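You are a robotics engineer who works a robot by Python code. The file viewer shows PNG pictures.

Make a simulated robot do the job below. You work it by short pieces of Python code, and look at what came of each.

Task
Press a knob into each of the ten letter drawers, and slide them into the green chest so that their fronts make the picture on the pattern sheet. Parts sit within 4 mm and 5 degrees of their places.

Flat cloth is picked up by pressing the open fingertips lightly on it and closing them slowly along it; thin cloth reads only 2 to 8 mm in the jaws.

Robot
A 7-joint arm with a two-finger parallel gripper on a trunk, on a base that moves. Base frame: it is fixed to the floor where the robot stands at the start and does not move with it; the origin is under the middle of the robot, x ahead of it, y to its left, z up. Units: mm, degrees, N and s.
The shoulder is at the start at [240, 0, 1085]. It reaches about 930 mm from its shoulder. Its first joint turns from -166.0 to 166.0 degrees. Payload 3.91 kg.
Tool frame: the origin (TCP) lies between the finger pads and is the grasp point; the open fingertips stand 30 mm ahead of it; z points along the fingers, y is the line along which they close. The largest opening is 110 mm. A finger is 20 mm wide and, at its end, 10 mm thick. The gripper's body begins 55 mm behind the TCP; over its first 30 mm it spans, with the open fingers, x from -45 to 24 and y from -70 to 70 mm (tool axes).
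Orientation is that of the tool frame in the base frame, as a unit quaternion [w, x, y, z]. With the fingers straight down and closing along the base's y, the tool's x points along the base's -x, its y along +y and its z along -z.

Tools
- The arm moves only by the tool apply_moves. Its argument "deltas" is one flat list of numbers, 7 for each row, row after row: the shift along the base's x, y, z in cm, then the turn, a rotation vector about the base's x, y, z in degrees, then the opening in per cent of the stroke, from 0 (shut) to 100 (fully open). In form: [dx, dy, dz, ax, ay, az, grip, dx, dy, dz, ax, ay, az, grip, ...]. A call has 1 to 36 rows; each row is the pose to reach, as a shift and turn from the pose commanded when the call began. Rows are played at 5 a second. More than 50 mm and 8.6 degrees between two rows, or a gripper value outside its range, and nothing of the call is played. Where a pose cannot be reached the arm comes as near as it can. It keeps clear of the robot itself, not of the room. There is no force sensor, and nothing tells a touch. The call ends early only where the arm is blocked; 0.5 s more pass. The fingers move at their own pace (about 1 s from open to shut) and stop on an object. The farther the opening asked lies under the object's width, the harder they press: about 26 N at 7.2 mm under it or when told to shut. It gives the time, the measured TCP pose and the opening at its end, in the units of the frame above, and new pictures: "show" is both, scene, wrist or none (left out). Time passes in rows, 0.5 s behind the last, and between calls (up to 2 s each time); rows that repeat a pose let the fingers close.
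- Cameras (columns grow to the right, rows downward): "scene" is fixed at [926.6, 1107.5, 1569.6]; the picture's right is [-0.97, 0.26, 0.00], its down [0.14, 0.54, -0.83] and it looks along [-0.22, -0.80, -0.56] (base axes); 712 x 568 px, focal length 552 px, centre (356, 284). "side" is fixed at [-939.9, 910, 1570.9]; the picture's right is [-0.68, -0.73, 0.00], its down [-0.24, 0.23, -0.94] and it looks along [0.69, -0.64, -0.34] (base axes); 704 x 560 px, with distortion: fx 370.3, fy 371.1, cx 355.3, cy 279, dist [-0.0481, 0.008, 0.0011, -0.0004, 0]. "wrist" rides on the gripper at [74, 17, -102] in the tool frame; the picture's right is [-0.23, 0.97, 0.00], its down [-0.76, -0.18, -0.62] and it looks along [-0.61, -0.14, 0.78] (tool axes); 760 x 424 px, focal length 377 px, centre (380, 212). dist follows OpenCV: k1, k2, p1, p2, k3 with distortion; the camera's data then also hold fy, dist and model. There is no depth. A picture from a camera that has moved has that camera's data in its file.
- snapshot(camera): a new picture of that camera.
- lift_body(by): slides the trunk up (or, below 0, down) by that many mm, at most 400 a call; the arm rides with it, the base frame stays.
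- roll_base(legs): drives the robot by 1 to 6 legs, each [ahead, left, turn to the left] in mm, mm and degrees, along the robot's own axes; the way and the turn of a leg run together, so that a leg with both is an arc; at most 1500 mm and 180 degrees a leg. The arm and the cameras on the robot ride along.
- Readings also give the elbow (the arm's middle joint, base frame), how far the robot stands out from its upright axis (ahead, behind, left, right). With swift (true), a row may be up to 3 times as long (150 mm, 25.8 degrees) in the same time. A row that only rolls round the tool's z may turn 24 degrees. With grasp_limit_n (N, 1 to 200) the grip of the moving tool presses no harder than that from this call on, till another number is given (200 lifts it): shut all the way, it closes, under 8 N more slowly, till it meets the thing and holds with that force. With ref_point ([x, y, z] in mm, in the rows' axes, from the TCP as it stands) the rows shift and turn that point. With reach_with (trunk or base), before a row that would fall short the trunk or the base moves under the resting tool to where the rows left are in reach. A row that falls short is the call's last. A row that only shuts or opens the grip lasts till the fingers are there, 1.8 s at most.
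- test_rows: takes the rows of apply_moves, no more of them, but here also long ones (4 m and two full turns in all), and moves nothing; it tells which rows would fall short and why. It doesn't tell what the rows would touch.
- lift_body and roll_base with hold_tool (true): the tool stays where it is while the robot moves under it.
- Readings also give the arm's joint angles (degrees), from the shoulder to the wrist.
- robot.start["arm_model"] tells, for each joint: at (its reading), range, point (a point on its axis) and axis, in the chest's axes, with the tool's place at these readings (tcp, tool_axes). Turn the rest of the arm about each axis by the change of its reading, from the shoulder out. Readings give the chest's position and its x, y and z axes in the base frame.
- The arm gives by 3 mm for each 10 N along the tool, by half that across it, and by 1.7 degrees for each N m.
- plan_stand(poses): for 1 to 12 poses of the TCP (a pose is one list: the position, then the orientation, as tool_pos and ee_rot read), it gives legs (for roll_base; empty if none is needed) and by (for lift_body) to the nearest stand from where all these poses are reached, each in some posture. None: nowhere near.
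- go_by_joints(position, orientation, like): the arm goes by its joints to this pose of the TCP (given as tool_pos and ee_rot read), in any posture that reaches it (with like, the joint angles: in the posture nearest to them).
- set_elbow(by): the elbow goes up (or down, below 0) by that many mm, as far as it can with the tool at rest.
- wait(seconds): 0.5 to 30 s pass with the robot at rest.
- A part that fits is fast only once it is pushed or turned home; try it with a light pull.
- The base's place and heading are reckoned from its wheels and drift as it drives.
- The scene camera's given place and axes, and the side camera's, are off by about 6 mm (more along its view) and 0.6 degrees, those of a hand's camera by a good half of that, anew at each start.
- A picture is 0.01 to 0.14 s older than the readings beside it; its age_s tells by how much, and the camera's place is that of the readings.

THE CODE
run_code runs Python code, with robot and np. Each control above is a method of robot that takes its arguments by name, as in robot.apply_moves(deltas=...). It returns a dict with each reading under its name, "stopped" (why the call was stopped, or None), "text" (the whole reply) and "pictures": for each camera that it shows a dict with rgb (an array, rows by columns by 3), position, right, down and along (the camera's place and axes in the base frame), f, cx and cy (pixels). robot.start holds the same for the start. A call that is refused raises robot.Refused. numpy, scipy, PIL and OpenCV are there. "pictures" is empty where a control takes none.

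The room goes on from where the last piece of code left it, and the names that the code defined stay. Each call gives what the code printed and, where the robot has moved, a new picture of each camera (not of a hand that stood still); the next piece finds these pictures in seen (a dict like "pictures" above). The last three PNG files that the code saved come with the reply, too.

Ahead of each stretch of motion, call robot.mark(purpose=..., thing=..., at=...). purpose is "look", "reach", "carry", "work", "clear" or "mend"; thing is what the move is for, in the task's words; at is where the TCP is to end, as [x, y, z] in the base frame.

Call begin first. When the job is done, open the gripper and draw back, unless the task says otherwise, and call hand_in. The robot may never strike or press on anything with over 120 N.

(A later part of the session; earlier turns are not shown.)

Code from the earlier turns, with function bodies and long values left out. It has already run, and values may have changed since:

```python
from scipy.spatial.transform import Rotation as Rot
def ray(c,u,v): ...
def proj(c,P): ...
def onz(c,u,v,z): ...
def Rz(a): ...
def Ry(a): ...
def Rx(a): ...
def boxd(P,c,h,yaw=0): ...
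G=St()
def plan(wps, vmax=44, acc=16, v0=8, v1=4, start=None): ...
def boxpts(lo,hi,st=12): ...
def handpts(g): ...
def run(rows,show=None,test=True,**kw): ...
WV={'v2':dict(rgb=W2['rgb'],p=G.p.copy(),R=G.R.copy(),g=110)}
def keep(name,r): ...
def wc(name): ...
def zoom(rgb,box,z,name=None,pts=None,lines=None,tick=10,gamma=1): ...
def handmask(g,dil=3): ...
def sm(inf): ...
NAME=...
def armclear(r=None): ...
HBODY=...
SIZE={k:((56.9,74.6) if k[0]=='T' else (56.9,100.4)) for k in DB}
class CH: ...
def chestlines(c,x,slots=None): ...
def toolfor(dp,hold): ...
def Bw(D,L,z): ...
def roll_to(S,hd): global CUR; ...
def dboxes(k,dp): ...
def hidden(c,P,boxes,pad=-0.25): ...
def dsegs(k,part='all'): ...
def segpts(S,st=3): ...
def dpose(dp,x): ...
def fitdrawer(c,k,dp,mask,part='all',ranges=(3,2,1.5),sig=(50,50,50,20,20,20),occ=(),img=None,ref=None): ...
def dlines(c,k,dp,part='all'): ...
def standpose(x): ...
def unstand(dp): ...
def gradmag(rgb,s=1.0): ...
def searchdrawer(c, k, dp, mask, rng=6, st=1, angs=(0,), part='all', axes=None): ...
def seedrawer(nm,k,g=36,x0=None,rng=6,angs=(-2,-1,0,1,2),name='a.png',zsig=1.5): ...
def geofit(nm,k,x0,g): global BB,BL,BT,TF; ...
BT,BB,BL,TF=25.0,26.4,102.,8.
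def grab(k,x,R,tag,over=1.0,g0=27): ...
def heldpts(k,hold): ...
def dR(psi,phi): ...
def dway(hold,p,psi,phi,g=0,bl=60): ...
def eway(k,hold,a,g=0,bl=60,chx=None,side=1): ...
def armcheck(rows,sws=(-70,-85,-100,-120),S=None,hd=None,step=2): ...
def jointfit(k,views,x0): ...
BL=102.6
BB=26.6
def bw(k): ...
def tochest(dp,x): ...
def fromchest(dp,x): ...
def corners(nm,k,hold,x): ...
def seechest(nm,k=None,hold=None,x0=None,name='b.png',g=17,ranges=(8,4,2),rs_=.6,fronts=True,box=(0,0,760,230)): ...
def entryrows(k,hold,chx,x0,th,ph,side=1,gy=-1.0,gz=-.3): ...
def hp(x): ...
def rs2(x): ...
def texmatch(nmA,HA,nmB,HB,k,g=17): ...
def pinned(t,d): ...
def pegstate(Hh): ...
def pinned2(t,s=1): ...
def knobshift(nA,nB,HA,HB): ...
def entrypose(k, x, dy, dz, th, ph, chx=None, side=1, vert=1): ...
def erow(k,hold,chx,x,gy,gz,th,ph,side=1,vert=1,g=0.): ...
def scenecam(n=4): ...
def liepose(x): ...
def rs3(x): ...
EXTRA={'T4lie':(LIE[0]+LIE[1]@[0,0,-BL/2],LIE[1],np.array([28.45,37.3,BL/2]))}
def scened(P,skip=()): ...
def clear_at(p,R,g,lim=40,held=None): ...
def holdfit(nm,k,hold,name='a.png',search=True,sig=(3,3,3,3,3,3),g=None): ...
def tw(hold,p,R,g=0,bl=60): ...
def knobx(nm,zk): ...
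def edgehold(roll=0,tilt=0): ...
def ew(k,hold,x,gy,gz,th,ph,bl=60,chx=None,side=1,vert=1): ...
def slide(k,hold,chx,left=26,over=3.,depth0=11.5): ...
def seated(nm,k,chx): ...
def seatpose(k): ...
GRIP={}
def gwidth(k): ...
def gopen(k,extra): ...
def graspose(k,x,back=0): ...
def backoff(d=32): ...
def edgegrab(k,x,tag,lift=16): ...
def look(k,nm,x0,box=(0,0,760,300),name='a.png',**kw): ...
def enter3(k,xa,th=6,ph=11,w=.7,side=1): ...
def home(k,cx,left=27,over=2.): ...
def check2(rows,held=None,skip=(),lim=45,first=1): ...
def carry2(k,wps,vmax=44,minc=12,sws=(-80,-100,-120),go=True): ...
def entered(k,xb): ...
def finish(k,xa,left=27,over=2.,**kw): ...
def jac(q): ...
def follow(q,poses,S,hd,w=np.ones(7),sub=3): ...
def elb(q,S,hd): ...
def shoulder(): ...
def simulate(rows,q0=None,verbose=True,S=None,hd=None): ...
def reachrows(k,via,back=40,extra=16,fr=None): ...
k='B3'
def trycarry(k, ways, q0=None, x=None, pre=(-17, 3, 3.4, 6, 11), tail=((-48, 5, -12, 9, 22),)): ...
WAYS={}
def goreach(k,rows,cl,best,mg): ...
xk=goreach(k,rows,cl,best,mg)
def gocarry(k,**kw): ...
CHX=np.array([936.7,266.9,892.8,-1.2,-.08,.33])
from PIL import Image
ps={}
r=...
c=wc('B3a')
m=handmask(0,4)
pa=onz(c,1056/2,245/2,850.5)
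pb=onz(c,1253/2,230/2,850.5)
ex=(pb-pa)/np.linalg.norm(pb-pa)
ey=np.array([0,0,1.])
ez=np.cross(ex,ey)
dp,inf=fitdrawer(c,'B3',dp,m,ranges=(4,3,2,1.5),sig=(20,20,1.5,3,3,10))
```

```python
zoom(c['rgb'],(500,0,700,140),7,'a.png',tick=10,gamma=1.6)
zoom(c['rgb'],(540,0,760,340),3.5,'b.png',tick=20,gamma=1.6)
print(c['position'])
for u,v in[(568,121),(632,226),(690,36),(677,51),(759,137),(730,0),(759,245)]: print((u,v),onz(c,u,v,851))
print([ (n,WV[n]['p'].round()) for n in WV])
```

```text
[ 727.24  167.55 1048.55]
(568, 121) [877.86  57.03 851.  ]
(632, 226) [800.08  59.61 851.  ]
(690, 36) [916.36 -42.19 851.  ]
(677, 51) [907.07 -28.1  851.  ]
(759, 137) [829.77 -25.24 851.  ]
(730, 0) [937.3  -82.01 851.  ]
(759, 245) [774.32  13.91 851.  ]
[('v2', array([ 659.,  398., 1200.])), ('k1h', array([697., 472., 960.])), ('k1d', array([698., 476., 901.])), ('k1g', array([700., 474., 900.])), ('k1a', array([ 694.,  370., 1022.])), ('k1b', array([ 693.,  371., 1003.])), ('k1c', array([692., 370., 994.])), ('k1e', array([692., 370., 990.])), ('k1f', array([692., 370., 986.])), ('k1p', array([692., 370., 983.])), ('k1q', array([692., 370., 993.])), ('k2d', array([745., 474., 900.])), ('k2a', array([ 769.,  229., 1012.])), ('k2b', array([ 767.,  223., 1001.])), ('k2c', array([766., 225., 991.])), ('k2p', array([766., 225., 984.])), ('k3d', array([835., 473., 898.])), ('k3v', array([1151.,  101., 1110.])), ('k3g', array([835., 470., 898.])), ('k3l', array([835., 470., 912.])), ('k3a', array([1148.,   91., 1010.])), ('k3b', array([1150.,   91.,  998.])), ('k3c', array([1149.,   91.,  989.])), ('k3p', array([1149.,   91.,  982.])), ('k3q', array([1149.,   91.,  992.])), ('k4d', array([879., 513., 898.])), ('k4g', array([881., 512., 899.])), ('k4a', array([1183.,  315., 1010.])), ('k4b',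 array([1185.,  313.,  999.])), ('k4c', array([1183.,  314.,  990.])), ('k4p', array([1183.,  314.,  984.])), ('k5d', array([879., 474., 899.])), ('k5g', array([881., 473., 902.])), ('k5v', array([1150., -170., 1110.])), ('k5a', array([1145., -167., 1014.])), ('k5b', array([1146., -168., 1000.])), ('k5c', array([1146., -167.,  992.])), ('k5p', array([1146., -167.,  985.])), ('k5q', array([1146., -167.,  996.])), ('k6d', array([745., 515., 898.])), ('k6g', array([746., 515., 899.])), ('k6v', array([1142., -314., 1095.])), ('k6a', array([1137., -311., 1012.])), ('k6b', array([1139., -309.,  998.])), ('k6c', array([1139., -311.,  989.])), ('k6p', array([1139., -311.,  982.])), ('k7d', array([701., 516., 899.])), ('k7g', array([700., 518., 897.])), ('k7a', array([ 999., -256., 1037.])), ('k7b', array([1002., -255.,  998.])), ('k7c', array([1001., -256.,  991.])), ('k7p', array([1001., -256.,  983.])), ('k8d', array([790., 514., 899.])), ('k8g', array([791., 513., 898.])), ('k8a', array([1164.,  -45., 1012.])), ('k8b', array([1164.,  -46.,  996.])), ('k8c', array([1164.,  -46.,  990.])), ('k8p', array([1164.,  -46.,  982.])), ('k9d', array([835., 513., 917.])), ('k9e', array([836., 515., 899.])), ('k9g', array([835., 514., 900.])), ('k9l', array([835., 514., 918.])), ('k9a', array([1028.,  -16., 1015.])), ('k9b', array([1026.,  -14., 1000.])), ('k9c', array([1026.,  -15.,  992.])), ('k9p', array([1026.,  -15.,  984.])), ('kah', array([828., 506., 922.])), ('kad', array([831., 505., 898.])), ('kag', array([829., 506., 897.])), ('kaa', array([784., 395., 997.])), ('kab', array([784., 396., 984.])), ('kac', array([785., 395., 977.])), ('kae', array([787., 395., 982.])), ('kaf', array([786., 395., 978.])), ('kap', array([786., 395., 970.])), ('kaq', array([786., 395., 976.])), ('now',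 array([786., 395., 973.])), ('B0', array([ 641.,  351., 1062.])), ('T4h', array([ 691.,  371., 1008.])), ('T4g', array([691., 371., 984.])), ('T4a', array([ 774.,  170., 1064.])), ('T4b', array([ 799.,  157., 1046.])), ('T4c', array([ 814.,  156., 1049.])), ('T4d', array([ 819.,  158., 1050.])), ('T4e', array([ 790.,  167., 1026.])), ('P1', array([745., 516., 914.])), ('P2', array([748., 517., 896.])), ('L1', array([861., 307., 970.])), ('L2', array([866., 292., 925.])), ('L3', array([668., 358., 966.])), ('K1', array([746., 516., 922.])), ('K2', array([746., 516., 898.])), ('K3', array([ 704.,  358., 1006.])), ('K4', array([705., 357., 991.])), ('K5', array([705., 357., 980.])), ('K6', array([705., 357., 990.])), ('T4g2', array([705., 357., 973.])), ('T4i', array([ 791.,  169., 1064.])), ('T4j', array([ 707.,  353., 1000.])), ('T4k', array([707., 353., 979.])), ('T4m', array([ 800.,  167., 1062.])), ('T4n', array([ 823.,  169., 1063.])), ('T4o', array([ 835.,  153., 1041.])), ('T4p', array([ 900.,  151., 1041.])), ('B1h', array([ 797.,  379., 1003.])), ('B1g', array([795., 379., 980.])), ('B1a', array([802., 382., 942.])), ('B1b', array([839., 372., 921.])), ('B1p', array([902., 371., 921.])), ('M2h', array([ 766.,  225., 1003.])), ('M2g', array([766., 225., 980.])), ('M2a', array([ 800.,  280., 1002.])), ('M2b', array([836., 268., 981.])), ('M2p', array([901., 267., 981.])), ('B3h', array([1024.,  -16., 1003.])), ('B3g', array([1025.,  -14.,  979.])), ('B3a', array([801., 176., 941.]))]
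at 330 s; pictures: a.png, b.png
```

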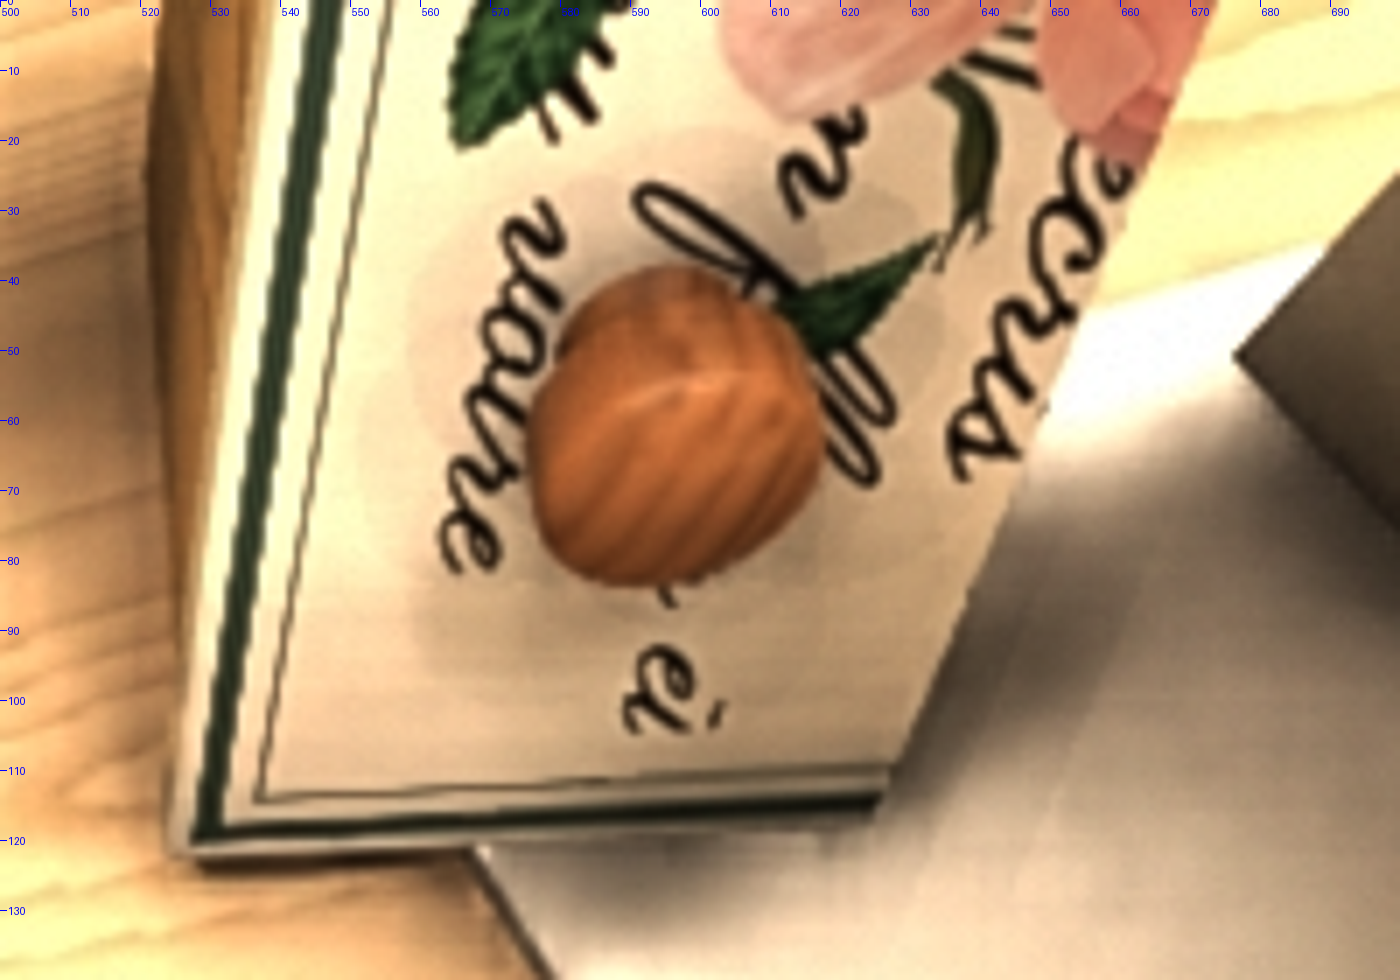

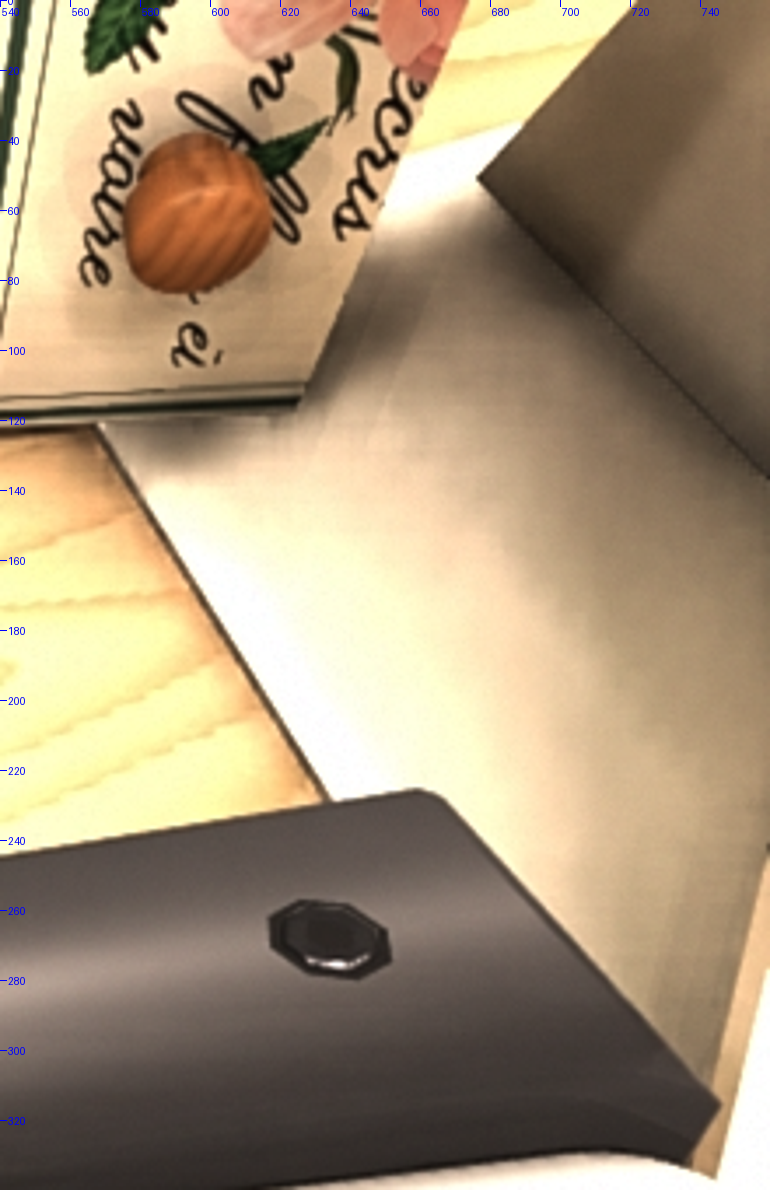

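```python
from scipy.optimize import least_squares
print(WV['B3a']['r']['text'])
h,w=SIZE['B3']; b=bw('B3')
def sidepose(x): # D,L,z, heading of the drawer's axis, nose-down, roll
    R0=np.c_[[0,-1,0],[0,0,1],[-1,0,0]].astype(float)
    return np.array(x[:3]),Rz(x[3])@Ry(x[4])@Rx(x[5])@R0
def ld(c,A,B,uv):
    a,b_=proj(c,A),proj(c,B); t=(b_-a)/np.linalg.norm(b_-a); d=np.array(uv)-a; return t[0]*d[1]-t[1]*d[0]
def res(x):
    p,R=sidepose(x); W=lambda q:p+R@np.array(q,float)
    o=list(proj(c,W([-h/2,-w/2,0]))-[524.7,122.3])+list(proj(c,W([h/2,-w/2,0]))-[624.5,117.3])
    o+=[ld(c,W([h/2,-w/2,0]),W([h/2,w/2,0]),(674,0)),ld(c,W([h/2,-w/2,0]),W([h/2,w/2,0]),(648,63))]
    o+=[ld(c,W([-h/2,-w/2,-TF]),W([-h/2,w/2,-TF]),(538,0)),ld(c,W([-h/2,-w/2,-TF]),W([-h/2,w/2,-TF]),(526.5,100))]
    o+=[ld(c,W([-BB,-b,-TF]),W([-BB,-b,-BL]),(524.5,85)),ld(c,W([-BB,-b,-BL]),W([-BB,b,-BL]),(522.5,0))]
    o+=list((proj(c,W([-BB,-b,-BL]))-[521,27])*[1,.2])
    o+=[(W([0,-b,-BL])[2]-849)/1.,(W([0,-w/2,-4])[2]-851.5)/1.5,x[5]/1.]
    return o
s=least_squares(res,[878,52,902,-17,3,0]); print(s.x,np.round(s.fun,1)); XB3=s.x; DPB3=sidepose(s.x)
zoom(c['rgb'],(500,0,700,140),6,'a.png',lines=dlines(c,'B3',DPB3),tick=0,gamma=1.3)
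a=np.degrees(np.arctan2(145,270)); n=Ry(a)@[1,0,0]
for uv in[(759,245),(745,305),(752,338)]:
    o,d=ray(c,*uv); print(uv,o+d*((np.array([798,-160,985])-o)@n)/(d@n))
```

```text
t: 330.4
tool_pos: [754.8, 321.3, 940.9]
ee_rot: [-0.023, 0.821, 0.029, 0.569]
grip_width: 0.0
joint angles: [-99.0, 55.4, 100.2, 133.5, 90.3, 43.5, 33.2]
elbow: [265.4, 118.2, 928.2]
joints allow a turn about the tool's z of: [130.0, -200.0]
trunk travel left (down, up): [-654.0, 28.0]
robot x, y, heading: [407.3, -226.9, 60.1]
stands out: [672.0, 340.0, 374.0, 340.0]
chest position: [476.5, -103.1, 1139.1]
chest axes: [[0.4979, 0.8672, 0.0001], [-0.8672, 0.4979, 0.0], [0.0, -0.0001, 1.0]]
[879.24  54.14 902.25 -19.53   3.12  -0.46] [-0.   0.3  0.1  0.1  0.1  0.5 -0.5  0.7 -0.8 -0.3 -0.6 -0.2  0.   0.3 -0.5]
(759, 245) [759.48  62.34 913.27]
(745, 305) [746.19  61.53 888.53]
(752, 338) [736.46  55.09 870.42]
at 330 s; pictures: a.png
```

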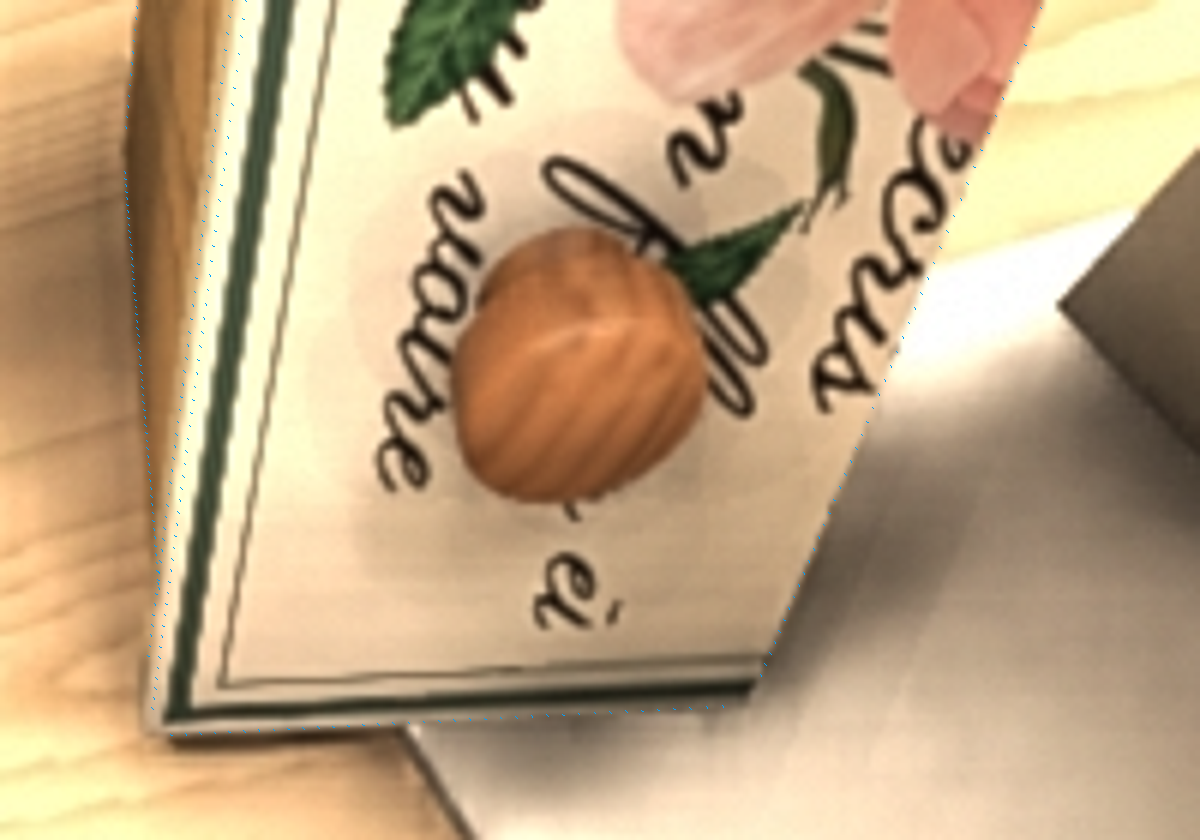

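```python
for z0 in range(-260,-40,15):
    s_=HBODY[(HBODY[:,2]>=z0)&(HBODY[:,2]<z0+15)]
    if len(s_): print(z0,s_[:,0].min().round(),s_[:,0].max().round(),s_[:,1].min().round(),s_[:,1].max().round())
sc=scenecam(6)
P=handpts(0)@G.R.T+G.p
a=np.degrees(np.arctan2(145,270))
def sp(L,t): return np.array([798,L,985])+Ry(a)@[0,0,t]
Ls=[proj(sc,[sp(62,-154),sp(58,154),sp(-372,154),sp(-368,-154),sp(62,-154)])]
Ls+=[np.array([u,u+.15]) for u in proj(sc,P)]
zoom(sc['rgb'],(230,220,470,370),6,'a.png',lines=Ls,tick=20)
zoom(sc['rgb'],(230,220,470,370),6,'b.png',tick=20)
```

```text
-260 -62.0 62.0 -61.0 61.0
-245 -62.0 62.0 -61.0 61.0
-230 -62.0 62.0 -61.0 61.0
-215 -62.0 62.0 -61.0 61.0
-200 -62.0 62.0 -61.0 61.0
-185 -62.0 62.0 -61.0 61.0
-170 -62.0 62.0 -61.0 61.0
-155 -40.0 40.0 -39.0 39.0
-140 -40.0 40.0 -39.0 39.0
-125 -40.0 92.0 -39.0 39.0
-110 -40.0 92.0 -52.0 52.0
-95 -46.0 92.0 -52.0 52.0
-80 -46.0 24.0 -52.0 52.0
-65 -46.0 24.0 -52.0 52.0
at 330 s; pictures: a.png, b.png
```

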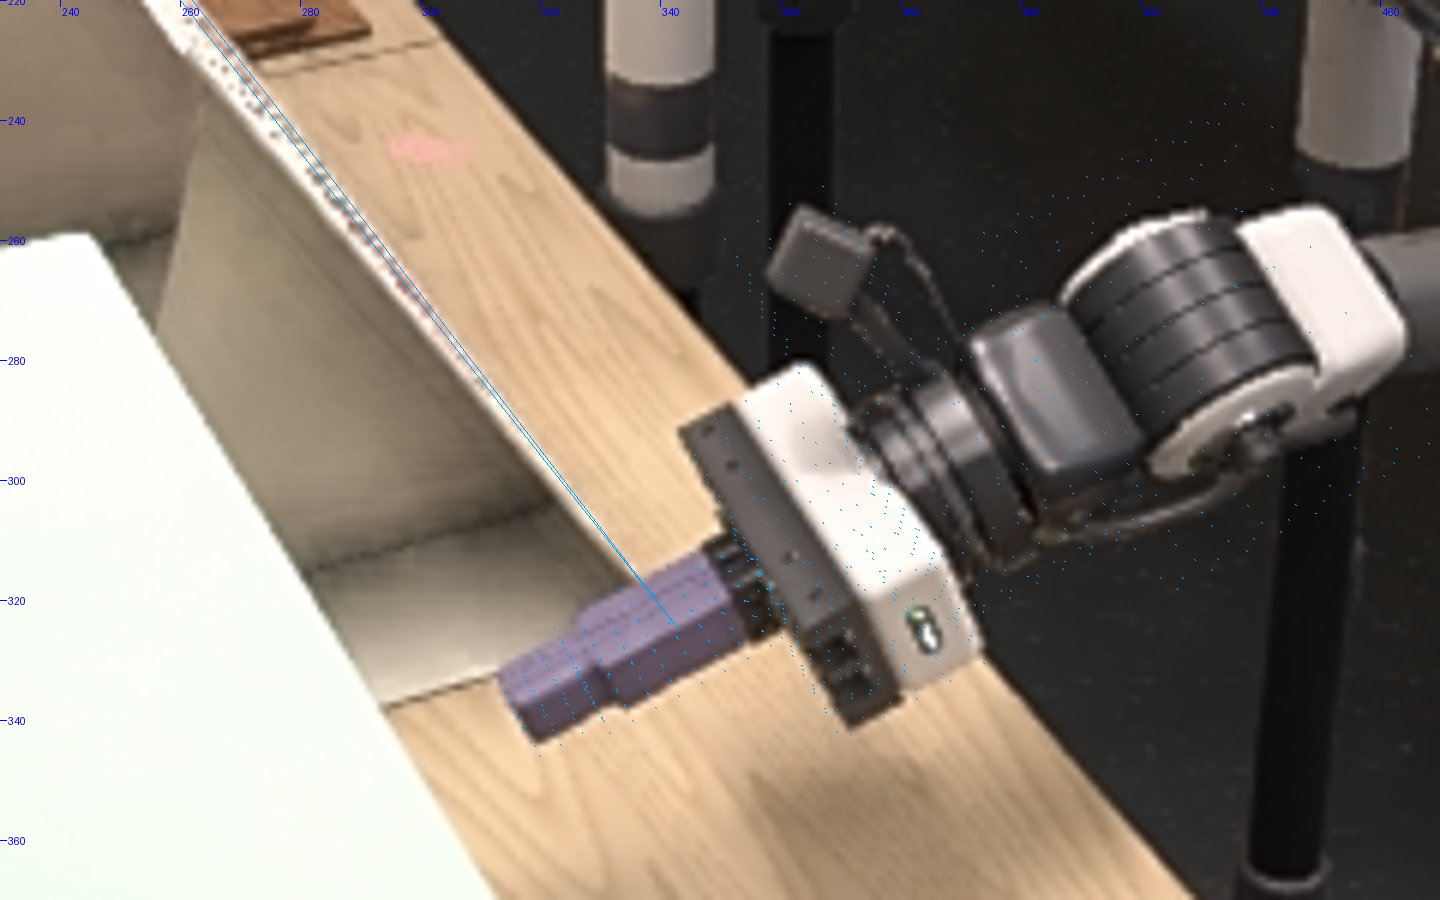

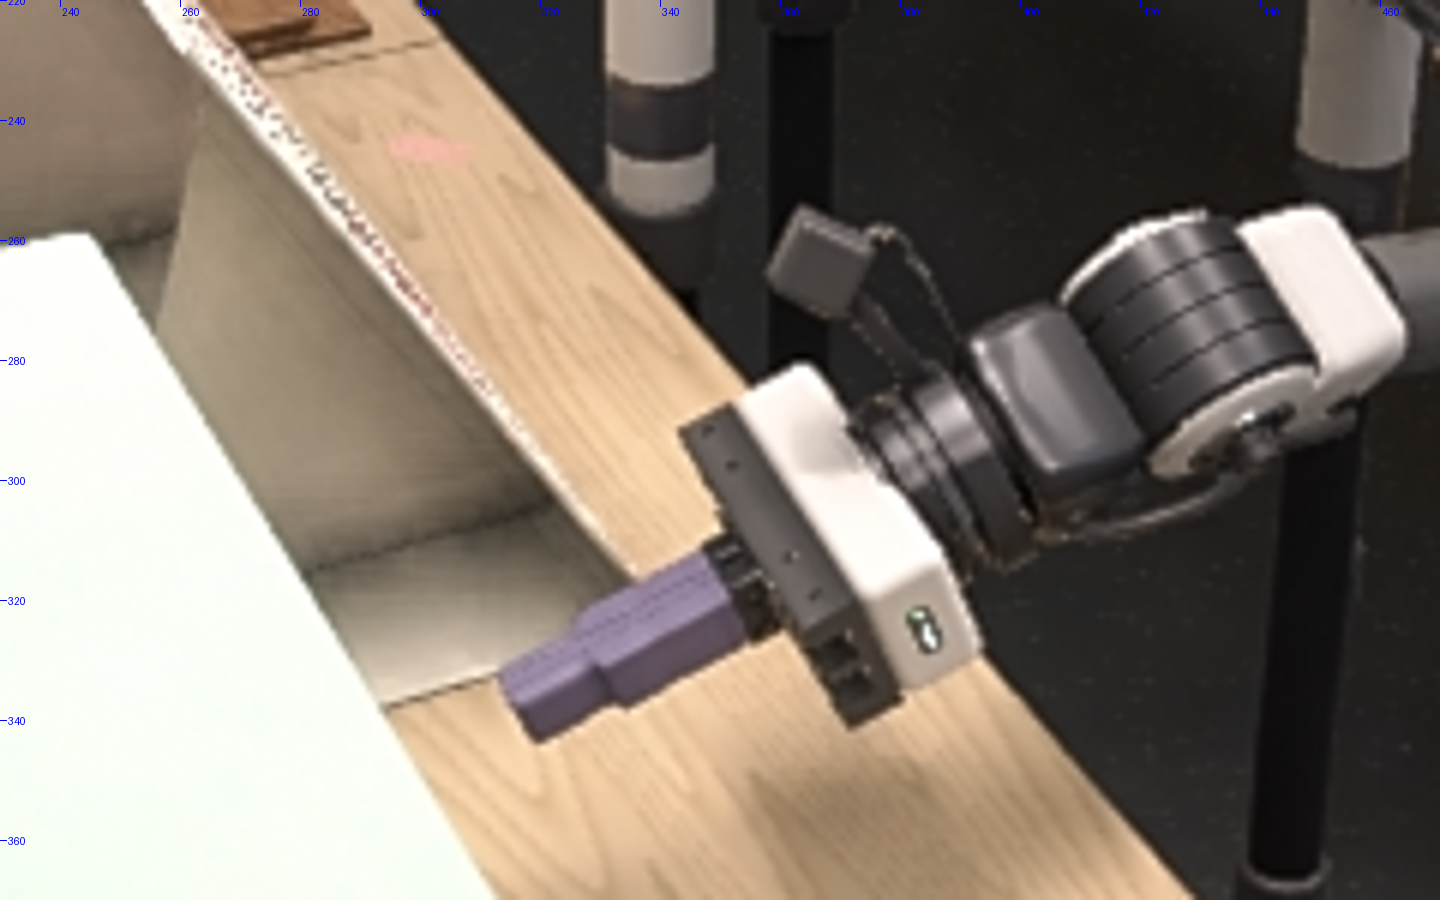

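```python
def sheetd(P):
    a=np.degrees(np.arctan2(145,270)); q=np.abs((P-np.array([797,-156,985]))@Rz(-1)@Ry(a))-np.array([3.5,218,154])
    d=np.linalg.norm(np.maximum(q,0),axis=-1)+np.minimum(q.max(-1),0)
    return np.min([d,boxd(P,[845,-156,900],[66,132,50]),boxd(P,[850,-156,980],[42,132,70]),boxd(P,[822,-156,850],[98,216,1.5])],axis=0)
def handR(hd,pitch,roll=0): # fingers toward heading hd, pitched down; roll 0 camera up, 90 camera left
    return Rz(hd)@Ry(pitch)@Rx(-roll)@np.c_[[0,0,1],[0,-1,0],[1,0,0]].astype(float)
print(handR(-7,21).round(2),G.R.round(2))
pc=DPB3[0]+DPB3[1]@[0,0,-4]
fine=np.vstack([boxpts([-46,-52,-108],[24,52,-55],25),HBODY])
for hd in(-19.5,-30,-35,-40,-45,-50):
  for pitch in(4,10):
    o=[]
    for gz in(13,3,-7,-17):
        R=handR(hd,pitch); p=pc-gz*R[:,2]; P=np.vstack([fine,handpts(72)]); d=scened(P@R.T+p); o.append((round(d['sheet']),round(d['table']),round(d['chest'])))
    print(hd,pitch,o)
for tilt in(-7,0,7):
    Hh=edgehold(90,tilt); GRIP['B3']=(90,tilt)
    rows=plan([(np.array([790,170,960.]),handR(-20,15,45),0),ew('B3',Hh,-17,3,3.4,6,11)])+[toolfor(entrypose('B3',*a),Hh)+(0,) for a in((5,0,0,6,11),(11,1,1,0,0),(30,1,1,0,0),(50,1,1,0,0),(75,1,1,0,0),(97,1,1,0,0))]
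    print(tilt,check2(rows,heldpts('B3',Hh))); simulate(rows)
```

```text
[[ 0.36 -0.12  0.93]
 [-0.04 -0.99 -0.11]
 [ 0.93  0.   -0.36]] [[ 0.35 -0.12  0.93]
 [-0.04 -0.99 -0.11]
 [ 0.94 -0.   -0.35]]
-19.5 4 [(-3, 4, 11), (-3, 3, 7), (-3, 2, 7), (-3, 2, 2)]
-19.5 10 [(-3, 19, 11), (-3, 17, 6), (-3, 16, 7), (-3, 14, 2)]
-30 4 [(-1, 4, 10), (-1, 3, 10), (-2, 2, 5), (-2, 2, 5)]
-30 10 [(-3, 19, 10), (-2, 17, 10), (-3, 16, 4), (-3, 14, 4)]
-35 4 [(4, 4, 11), (2, 3, 7), (2, 2, 6), (-1, 2, 6)]
-35 10 [(2, 19, 11), (0, 17, 8), (0, 16, 6), (-2, 14, 5)]
-40 4 [(9, 4, 11), (9, 3, 6), (8, 2, 7), (5, 2, 7)]
-40 10 [(6, 19, 12), (6, 17, 6), (5, 16, 6), (-2, 14, 7)]
-45 4 [(11, 4, 8), (9, 3, 7), (8, 2, 7), (7, 2, 7)]
-45 10 [(13, 19, 9), (13, 17, 8), (11, 16, 7), (4, 14, 7)]
-50 4 [(17, 4, 7), (11, 3, 7), (8, 2, 7), (7, 2, 7)]
-50 10 [(19, 19, 7), (18, 17, 7), (14, 16, 8), (8, 14, 7)]
-7 {'table': (0, 1), 'chest': (-50, 19), 'in M2': (3, 21), 'in T4': (42, 7), 'sheet': (21, 21), 'bookend': (10, 21)}
 arm {'up': ('table', 255, 6), 'el': ('table', 248, 21), 'fo': ('table', 27, 21), 'self': ('', 10, 11)} margins [ 62.  53.  24.  12.  73.  65. 114.] step 24 end q [-71.  71. 119. 126.  62. -21. -31.] elbow [ 368.  190. 1007.]
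0 {'table': (8, 1), 'chest': (-50, 19), 'in M2': (3, 21), 'in T4': (35, 7), 'bookend': (10, 21), 'sheet': (43, 21)}
 arm {'up': ('table', 230, 21), 'el': ('table', 228, 21), 'fo': ('table', 24, 20), 'self': ('', 6, 17)} margins [ 60.  61.  31.  14.  75.  65. 128.] step 15 end q [-80.  55. 111. 122.  85.   4. -44.] elbow [355. 130. 924.]
7 {'table': (11, 21), 'chest': (-50, 19), 'in M2': (3, 21), 'in T4': (28, 6), 'bookend': (10, 21)}
 arm {'up': ('table', 210, 21), 'el': ('table', 206, 21), 'fo': ('table', 19, 21), 'self': ('', 16, 17)} margins [ 62.  64.  36.  14.  75.  64. 139.] step 13 end q [-82.  47. 105. 118.  70.  22. -26.] elbow [370. 100. 885.]
at 330 s; pictures: none, as the robot has not moved
```

```python
k='B3'; GRIP[k]=(90,7)
def setextra(name,dp): EXTRA[name]=(dp[0]+dp[1]@[0,0,-BL/2],dp[1],np.array([27.,49.,BL/2]))
setextra('B3',DPB3)
Rk=handR(-45,9); pc=DPB3[0]+DPB3[1]@[0,0,-4]; pk=pc-11*Rk[:,2]-5*Rk[:,1]
print(pk,clear_at(pk,Rk,72))
pre=pk-48*Rk[:,2]
rows=plan([(np.array([812,148,922.]),handR(-34,12),50,40),(pre,Rk,72)],vmax=30,acc=10,v0=6,v1=3)
print(len(rows),check2(rows)); simulate(rows)
print(check2(plan([(pk,Rk,72)],start=rows[-1])))
```

```text
[878.86  64.02 903.75] {'table': 18, 'chest': 5, 'sheet': 19, 'B3': 4}
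12 {'table': (25, 11), 'sheet': (20, 11), 'chest': (26, 11), 'B3': (25, 11)}
 arm {'up': ('table', 206, 11), 'el': ('table', 201, 11), 'fo': ('table', 37, 11), 'self': ('', 24, 0)} margins [ 65.  69.  47.  14.  76.  47. 101.] step 6 end q [-82.  45.  96. 115.  59.  68.  71.] elbow [375.  99. 882.]
{'table': (18, 3), 'chest': (5, 3), 'sheet': (18, 1), 'B3': (4, 3)}
at 330 s; pictures: none, as the robot has not moved
```

```python
pk=pc-12*Rk[:,2]-3.5*Rk[:,1]+[0,0,5]; print(pk,clear_at(pk,Rk,68)); pre=pk-45*Rk[:,2]
rows=plan([(np.array([814,146,925.]),handR(-34,12),48,40),(pre,Rk,68)],vmax=30,acc=10,v0=6,v1=3)
robot.mark(purpose='mend',thing='fallen drawer '+NAME[k],at=Bw(*pk).tolist())
r=run(rows,'wrist'); keep('F1',r); c=wc('F1')
dp,inf=fitdrawer(c,k,DPB3,handmask(r['grip_width'],4),ranges=(2,1.5,1.5),sig=(5,5,1.5,1,1,2)); print(dp[0],np.degrees(Rot.from_matrix(dp[1]@DPB3[1].T).as_rotvec()),sm(inf))
zoom(c['rgb'],(0,0,760,424),2,'a.png',lines=dlines(c,k,dp)+[proj(c,[sp(62,t_) for t_ in np.linspace(-154,-20,8)])]+chestlines(c,CHX),tick=0)
```

```text
[877.1   63.66 908.91] {'table': 23, 'chest': 11, 'sheet': 15, 'B3': 1}
t 333.2 n 12 stopped None cmd [845.67  95.09 915.95] err [ 0.09  0.55 -0.75] rot [-0.15 -0.03  0.26] grip 73.9 elbow [374. 102. 883.] sz 1139.1 q [-82, 46, 96, 116, 59, 67, 71]
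[878.33  54.69 904.43] [ 0.22  0.   -0.35] {'n': 195, 'N': 287, 'med': 0.13, 'inl': 193}
at 333 s; pictures: scene, wrist, side, a.png
```

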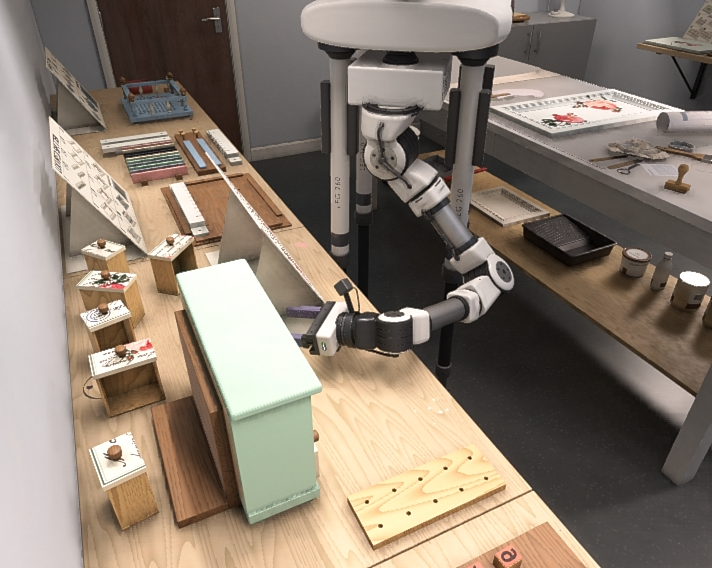

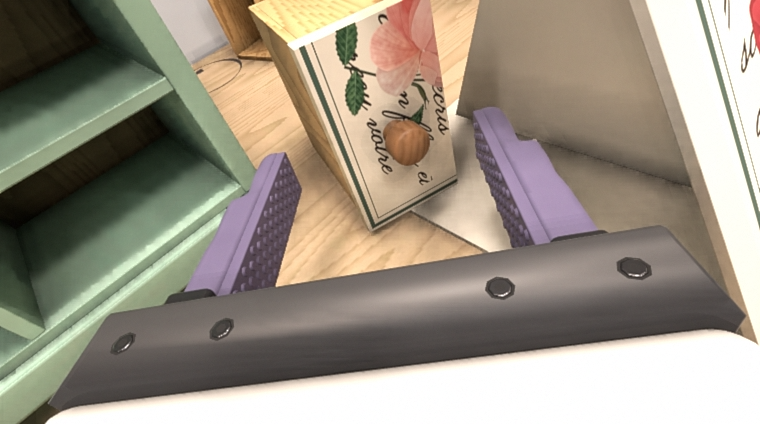

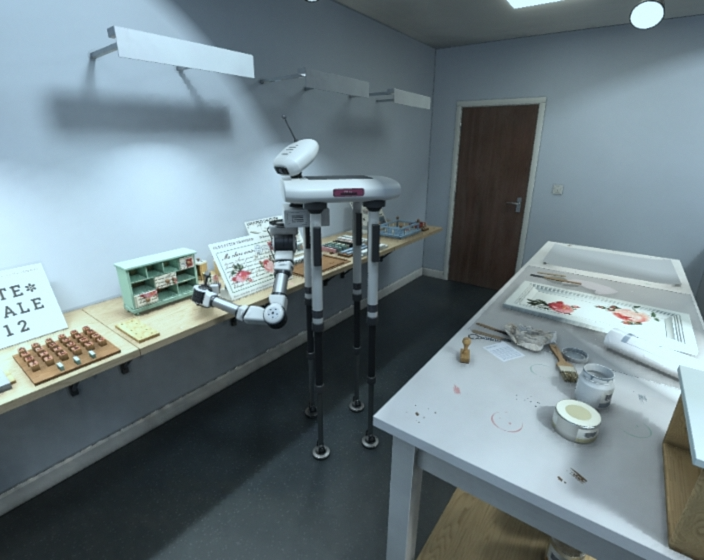

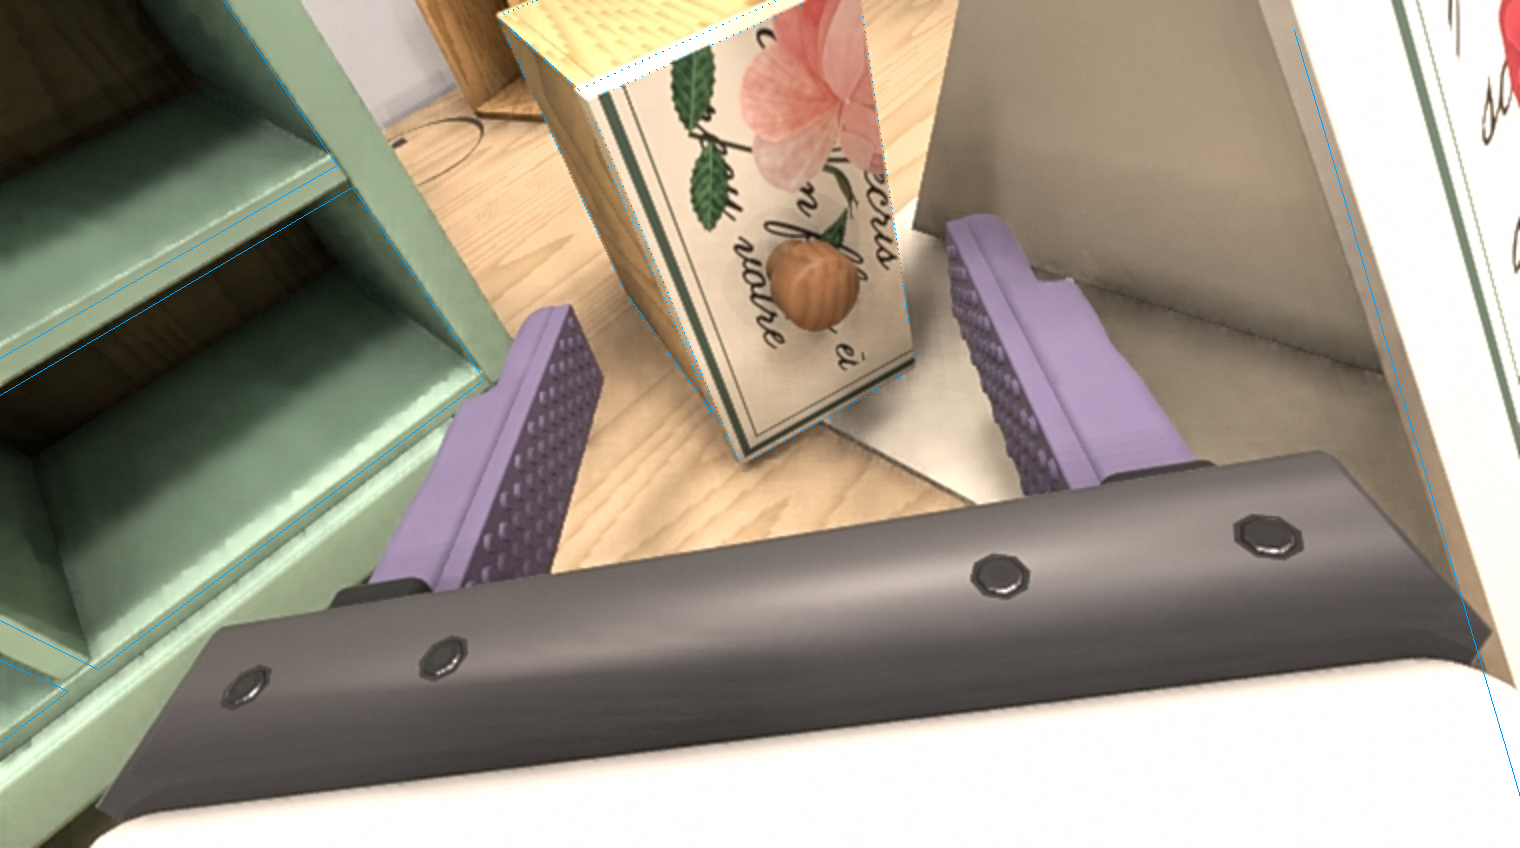

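```python
DPB3=dp; setextra('B3',dp); pc=DPB3[0]+DPB3[1]@[0,0,-4]; pk=pc-11*Rk[:,2]-3.5*Rk[:,1]+[0,0,3]; print(pk,clear_at(pk,Rk,68))
u=np.array([-.707,.707,0])
rows=plan([(pk,Rk,68)],vmax=15,acc=6,v0=6,v1=2.5)+[(pk,Rk,0.)]+[(pk+u*s_+[0,0,z_],Rk,0.) for s_,z_ in((.5,0),(3,.5),(9,1),(14,1))]
r=run(rows,'wrist'); keep('F2',r); c=wc('F2')
zoom(c['rgb'],(0,0,760,424),2,'a.png',lines=dlines(c,k,(DPB3[0]+u*14+[0,0,1],DPB3[1])),tick=0)
```

```text
[876.88  63.49 908.93] {'table': 23, 'chest': 11, 'sheet': 15, 'B3': 1}
t 336.4 n 11 stopped None cmd [866.98  73.39 909.93] err [-1.06  0.22 -0.53] rot [-0.26 -0.05  0.17] grip 57.9 elbow [383. 101. 879.] sz 1139.0 q [-79, 45, 97, 117, 62, 63, 69]
at 336 s; pictures: scene, wrist, side, a.png
```

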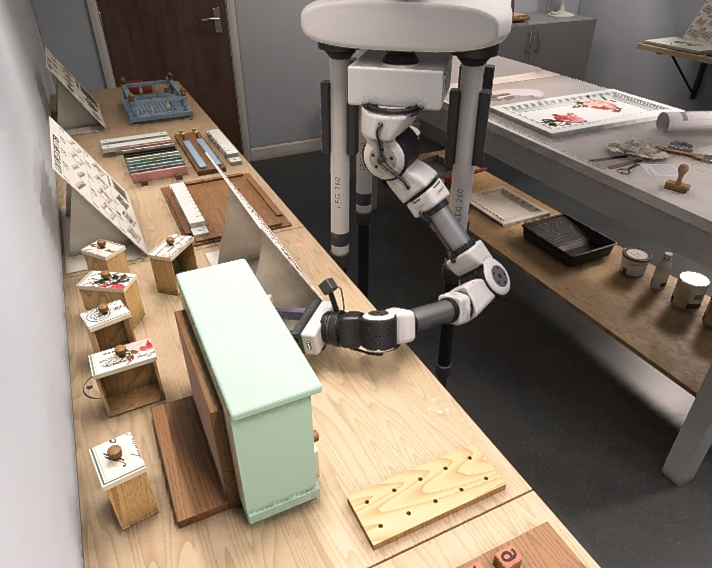

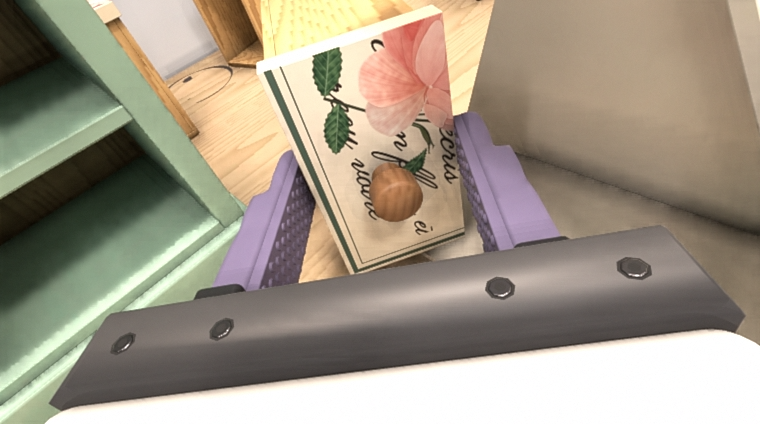

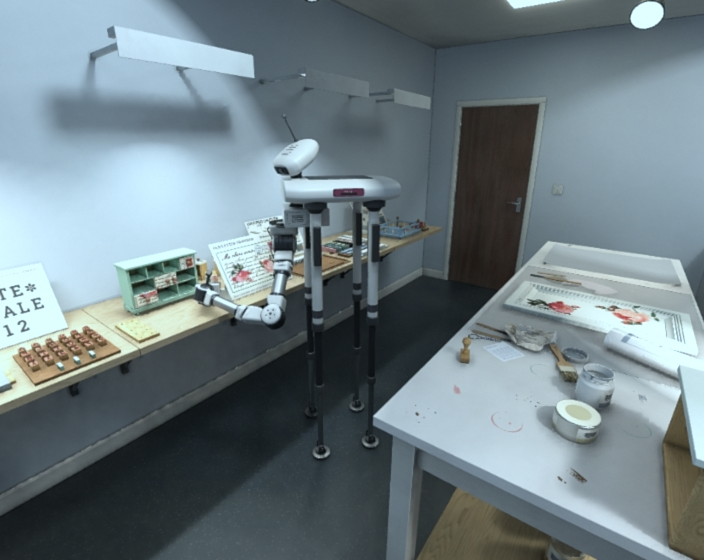

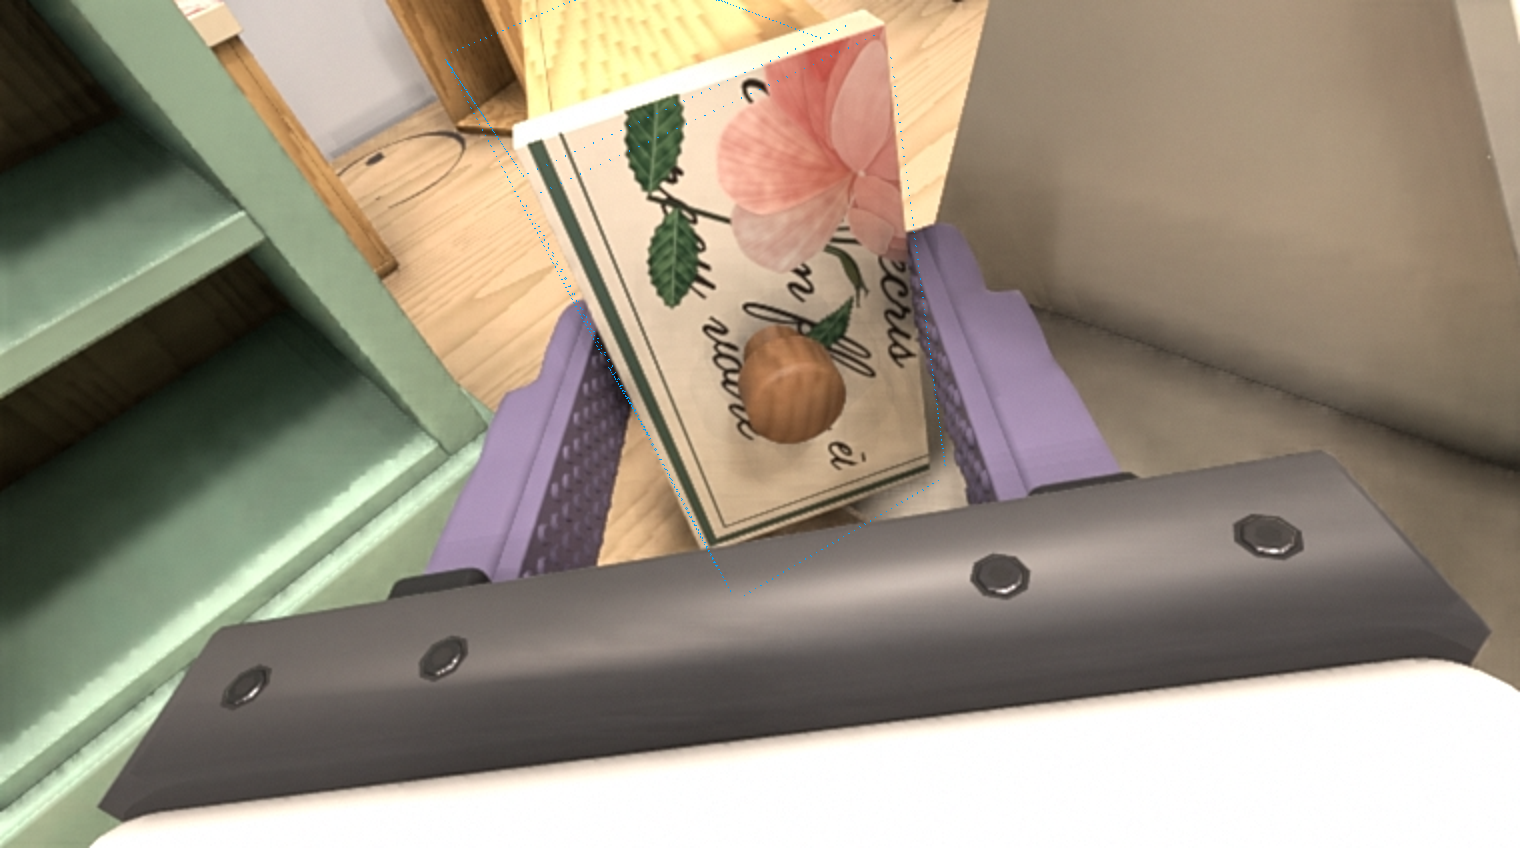

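```python
def cornerfit(c,k,uvs,x0):
    h,w=SIZE[k]; C=np.array([[-h/2,w/2,0],[h/2,w/2,0],[h/2,-w/2,0],[-h/2,-w/2,0]])
    s=least_squares(lambda x:(proj(c,C@sidepose(x)[1].T+x[:3])-uvs).ravel(),x0); return s
s=cornerfit(c,k,np.array([(263,73.5),(442.5,14),(465,235.5),(355,274)]),XB3); print(s.x,s.fun.round(1))
dp,inf=fitdrawer(c,k,sidepose(s.x),handmask(58,4),ranges=(2,1.5,1.5),sig=(3,3,3,3,3,3))
def unside(dp):
    R0=np.c_[[0,-1,0],[0,0,1],[-1,0,0]].astype(float); return np.r_[dp[0],Rot.from_matrix(dp[1]@R0.T).as_euler('ZYX',degrees=True)]
print(unside(dp),sm(inf)); Hs=(G.R.T@(dp[0]-G.p),G.R.T@dp[1]); print(Hs[0],np.degrees(Rot.from_matrix(Hs[1]@edgehold(90,0)[1].T).as_rotvec()), edgehold(90,7))
zoom(c['rgb'],(200,0,560,300),3,'a.png',lines=dlines(c,k,dp),tick=0)
```

```text
[878.38  59.08 903.85 -31.96   4.     1.11] [ 0.2  0.  -0.1  0.1  0.9 -0.5 -1.   0.2]
[878.58  58.6  903.96 -31.16   4.19   1.13] {'n': 82, 'N': 195, 'med': 0.19, 'inl': 76}
[-2.97  2.26 19.36] [13.8   4.65 -0.46] (array([-0.49,  0.  ,  9.03]), array([[ 0.  ,  0.99, -0.12],
       [ 1.  , -0.  ,  0.  ],
       [-0.  , -0.12, -0.99]]))
at 336 s; pictures: a.png
```

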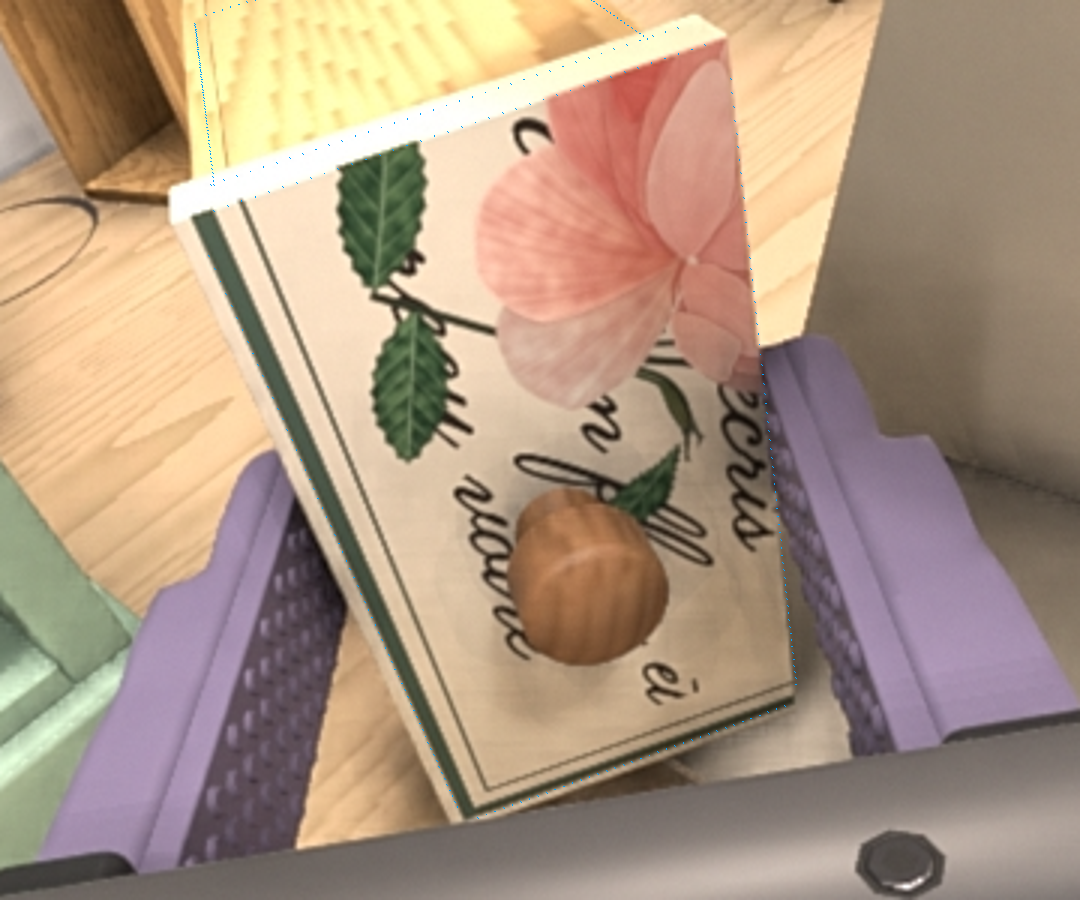

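```python
DPB3=dp; setextra('B3',dp); pc=DPB3[0]+DPB3[1]@[0,0,-4]
for hd in(-33,-36,-38,-40,-42):
  for pitch in(7,10):
    o=[]
    for gz in(13,10,7):
        R=handR(hd,pitch); p=pc-gz*R[:,2]; P=np.vstack([fine,handpts(62)]); d=scened(P@R.T+p); o.append((round(d['sheet']),round(d['table']),round(d['chest'])))
    print(hd,pitch,o)
```

```text
-33 7 [(1, 15, 14), (2, 14, 14), (1, 14, 14)]
-33 10 [(0, 21, 14), (1, 20, 14), (0, 20, 14)]
-36 7 [(3, 15, 15), (4, 14, 14), (6, 14, 15)]
-36 10 [(2, 21, 15), (3, 20, 14), (5, 20, 14)]
-38 7 [(6, 15, 15), (6, 14, 15), (7, 14, 13)]
-38 10 [(5, 21, 15), (5, 20, 15), (6, 20, 14)]
-40 7 [(9, 15, 15), (9, 14, 14), (9, 14, 12)]
-40 10 [(8, 21, 15), (8, 20, 15), (8, 20, 13)]
-42 7 [(12, 15, 15), (12, 14, 13), (12, 14, 11)]
-42 10 [(11, 21, 16), (10, 20, 14), (10, 20, 12)]
at 336 s; pictures: none, as the robot has not moved
```

```python
Rk=handR(-40,9.5); pk=pc-10*Rk[:,2]-.5*Rk[:,1]; pk[2]=pc[2]+10*np.sin(np.radians(9.5)); print(pk,clear_at(pk,Rk,62))
rows=[(G.p,G.R,62.)]+plan([(pk,Rk,62)],vmax=10,acc=5,v0=5,v1=2.5,start=(G.p,G.R,62.))+[(pk,Rk,0.)]
print(check2(rows))
r=run(rows,'wrist'); keep('F3',r); c=wc('F3')
x0=np.r_[pk+7*Rk[:,2],-39.5,4,0]
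dp=searchdrawer(c,k,sidepose(x0),handmask(57,4),5,1,(0,),'all',axes=[Rk[:,2],Rk[:,0]])
dp,inf=fitdrawer(c,k,dp,handmask(57,4),ranges=(4,3,2,1.5,1.5),sig=(5,5,3,4,4,6)); print(unside(dp),sm(inf)); Hs=(G.R.T@(dp[0]-G.p),G.R.T@dp[1]); print(Hs[0],np.degrees(Rot.from_matrix(Hs[1]@edgehold(90,0)[1].T).as_rotvec()))
zoom(c['rgb'],(200,0,560,300),3,'a.png',lines=dlines(c,k,dp),tick=0)
```

```text
[874.76  63.26 905.32] {'table': 20, 'chest': 14, 'sheet': 9, 'B3': 4}
{'table': (20, 6), 'chest': (14, 5), 'sheet': (9, 6), 'B3': (-21, 6)}
t 339.3 n 7 stopped None cmd [874.76  63.26 905.32] err [-0.02  2.07  1.58] rot [-0.37  0.06  0.15] grip 57.0 elbow [379.  90. 874.] sz 1139.1 q [-82, 44, 101, 120, 66, 57, 66]
[878.81  59.59 902.41 -41.65   2.97  -0.78] {'n': 66, 'N': 197, 'med': 0.23, 'inl': 52}
[-1.97  0.21  5.87] [-1.68  6.52 -0.6 ]
at 339 s; pictures: scene, wrist, side, a.png
```

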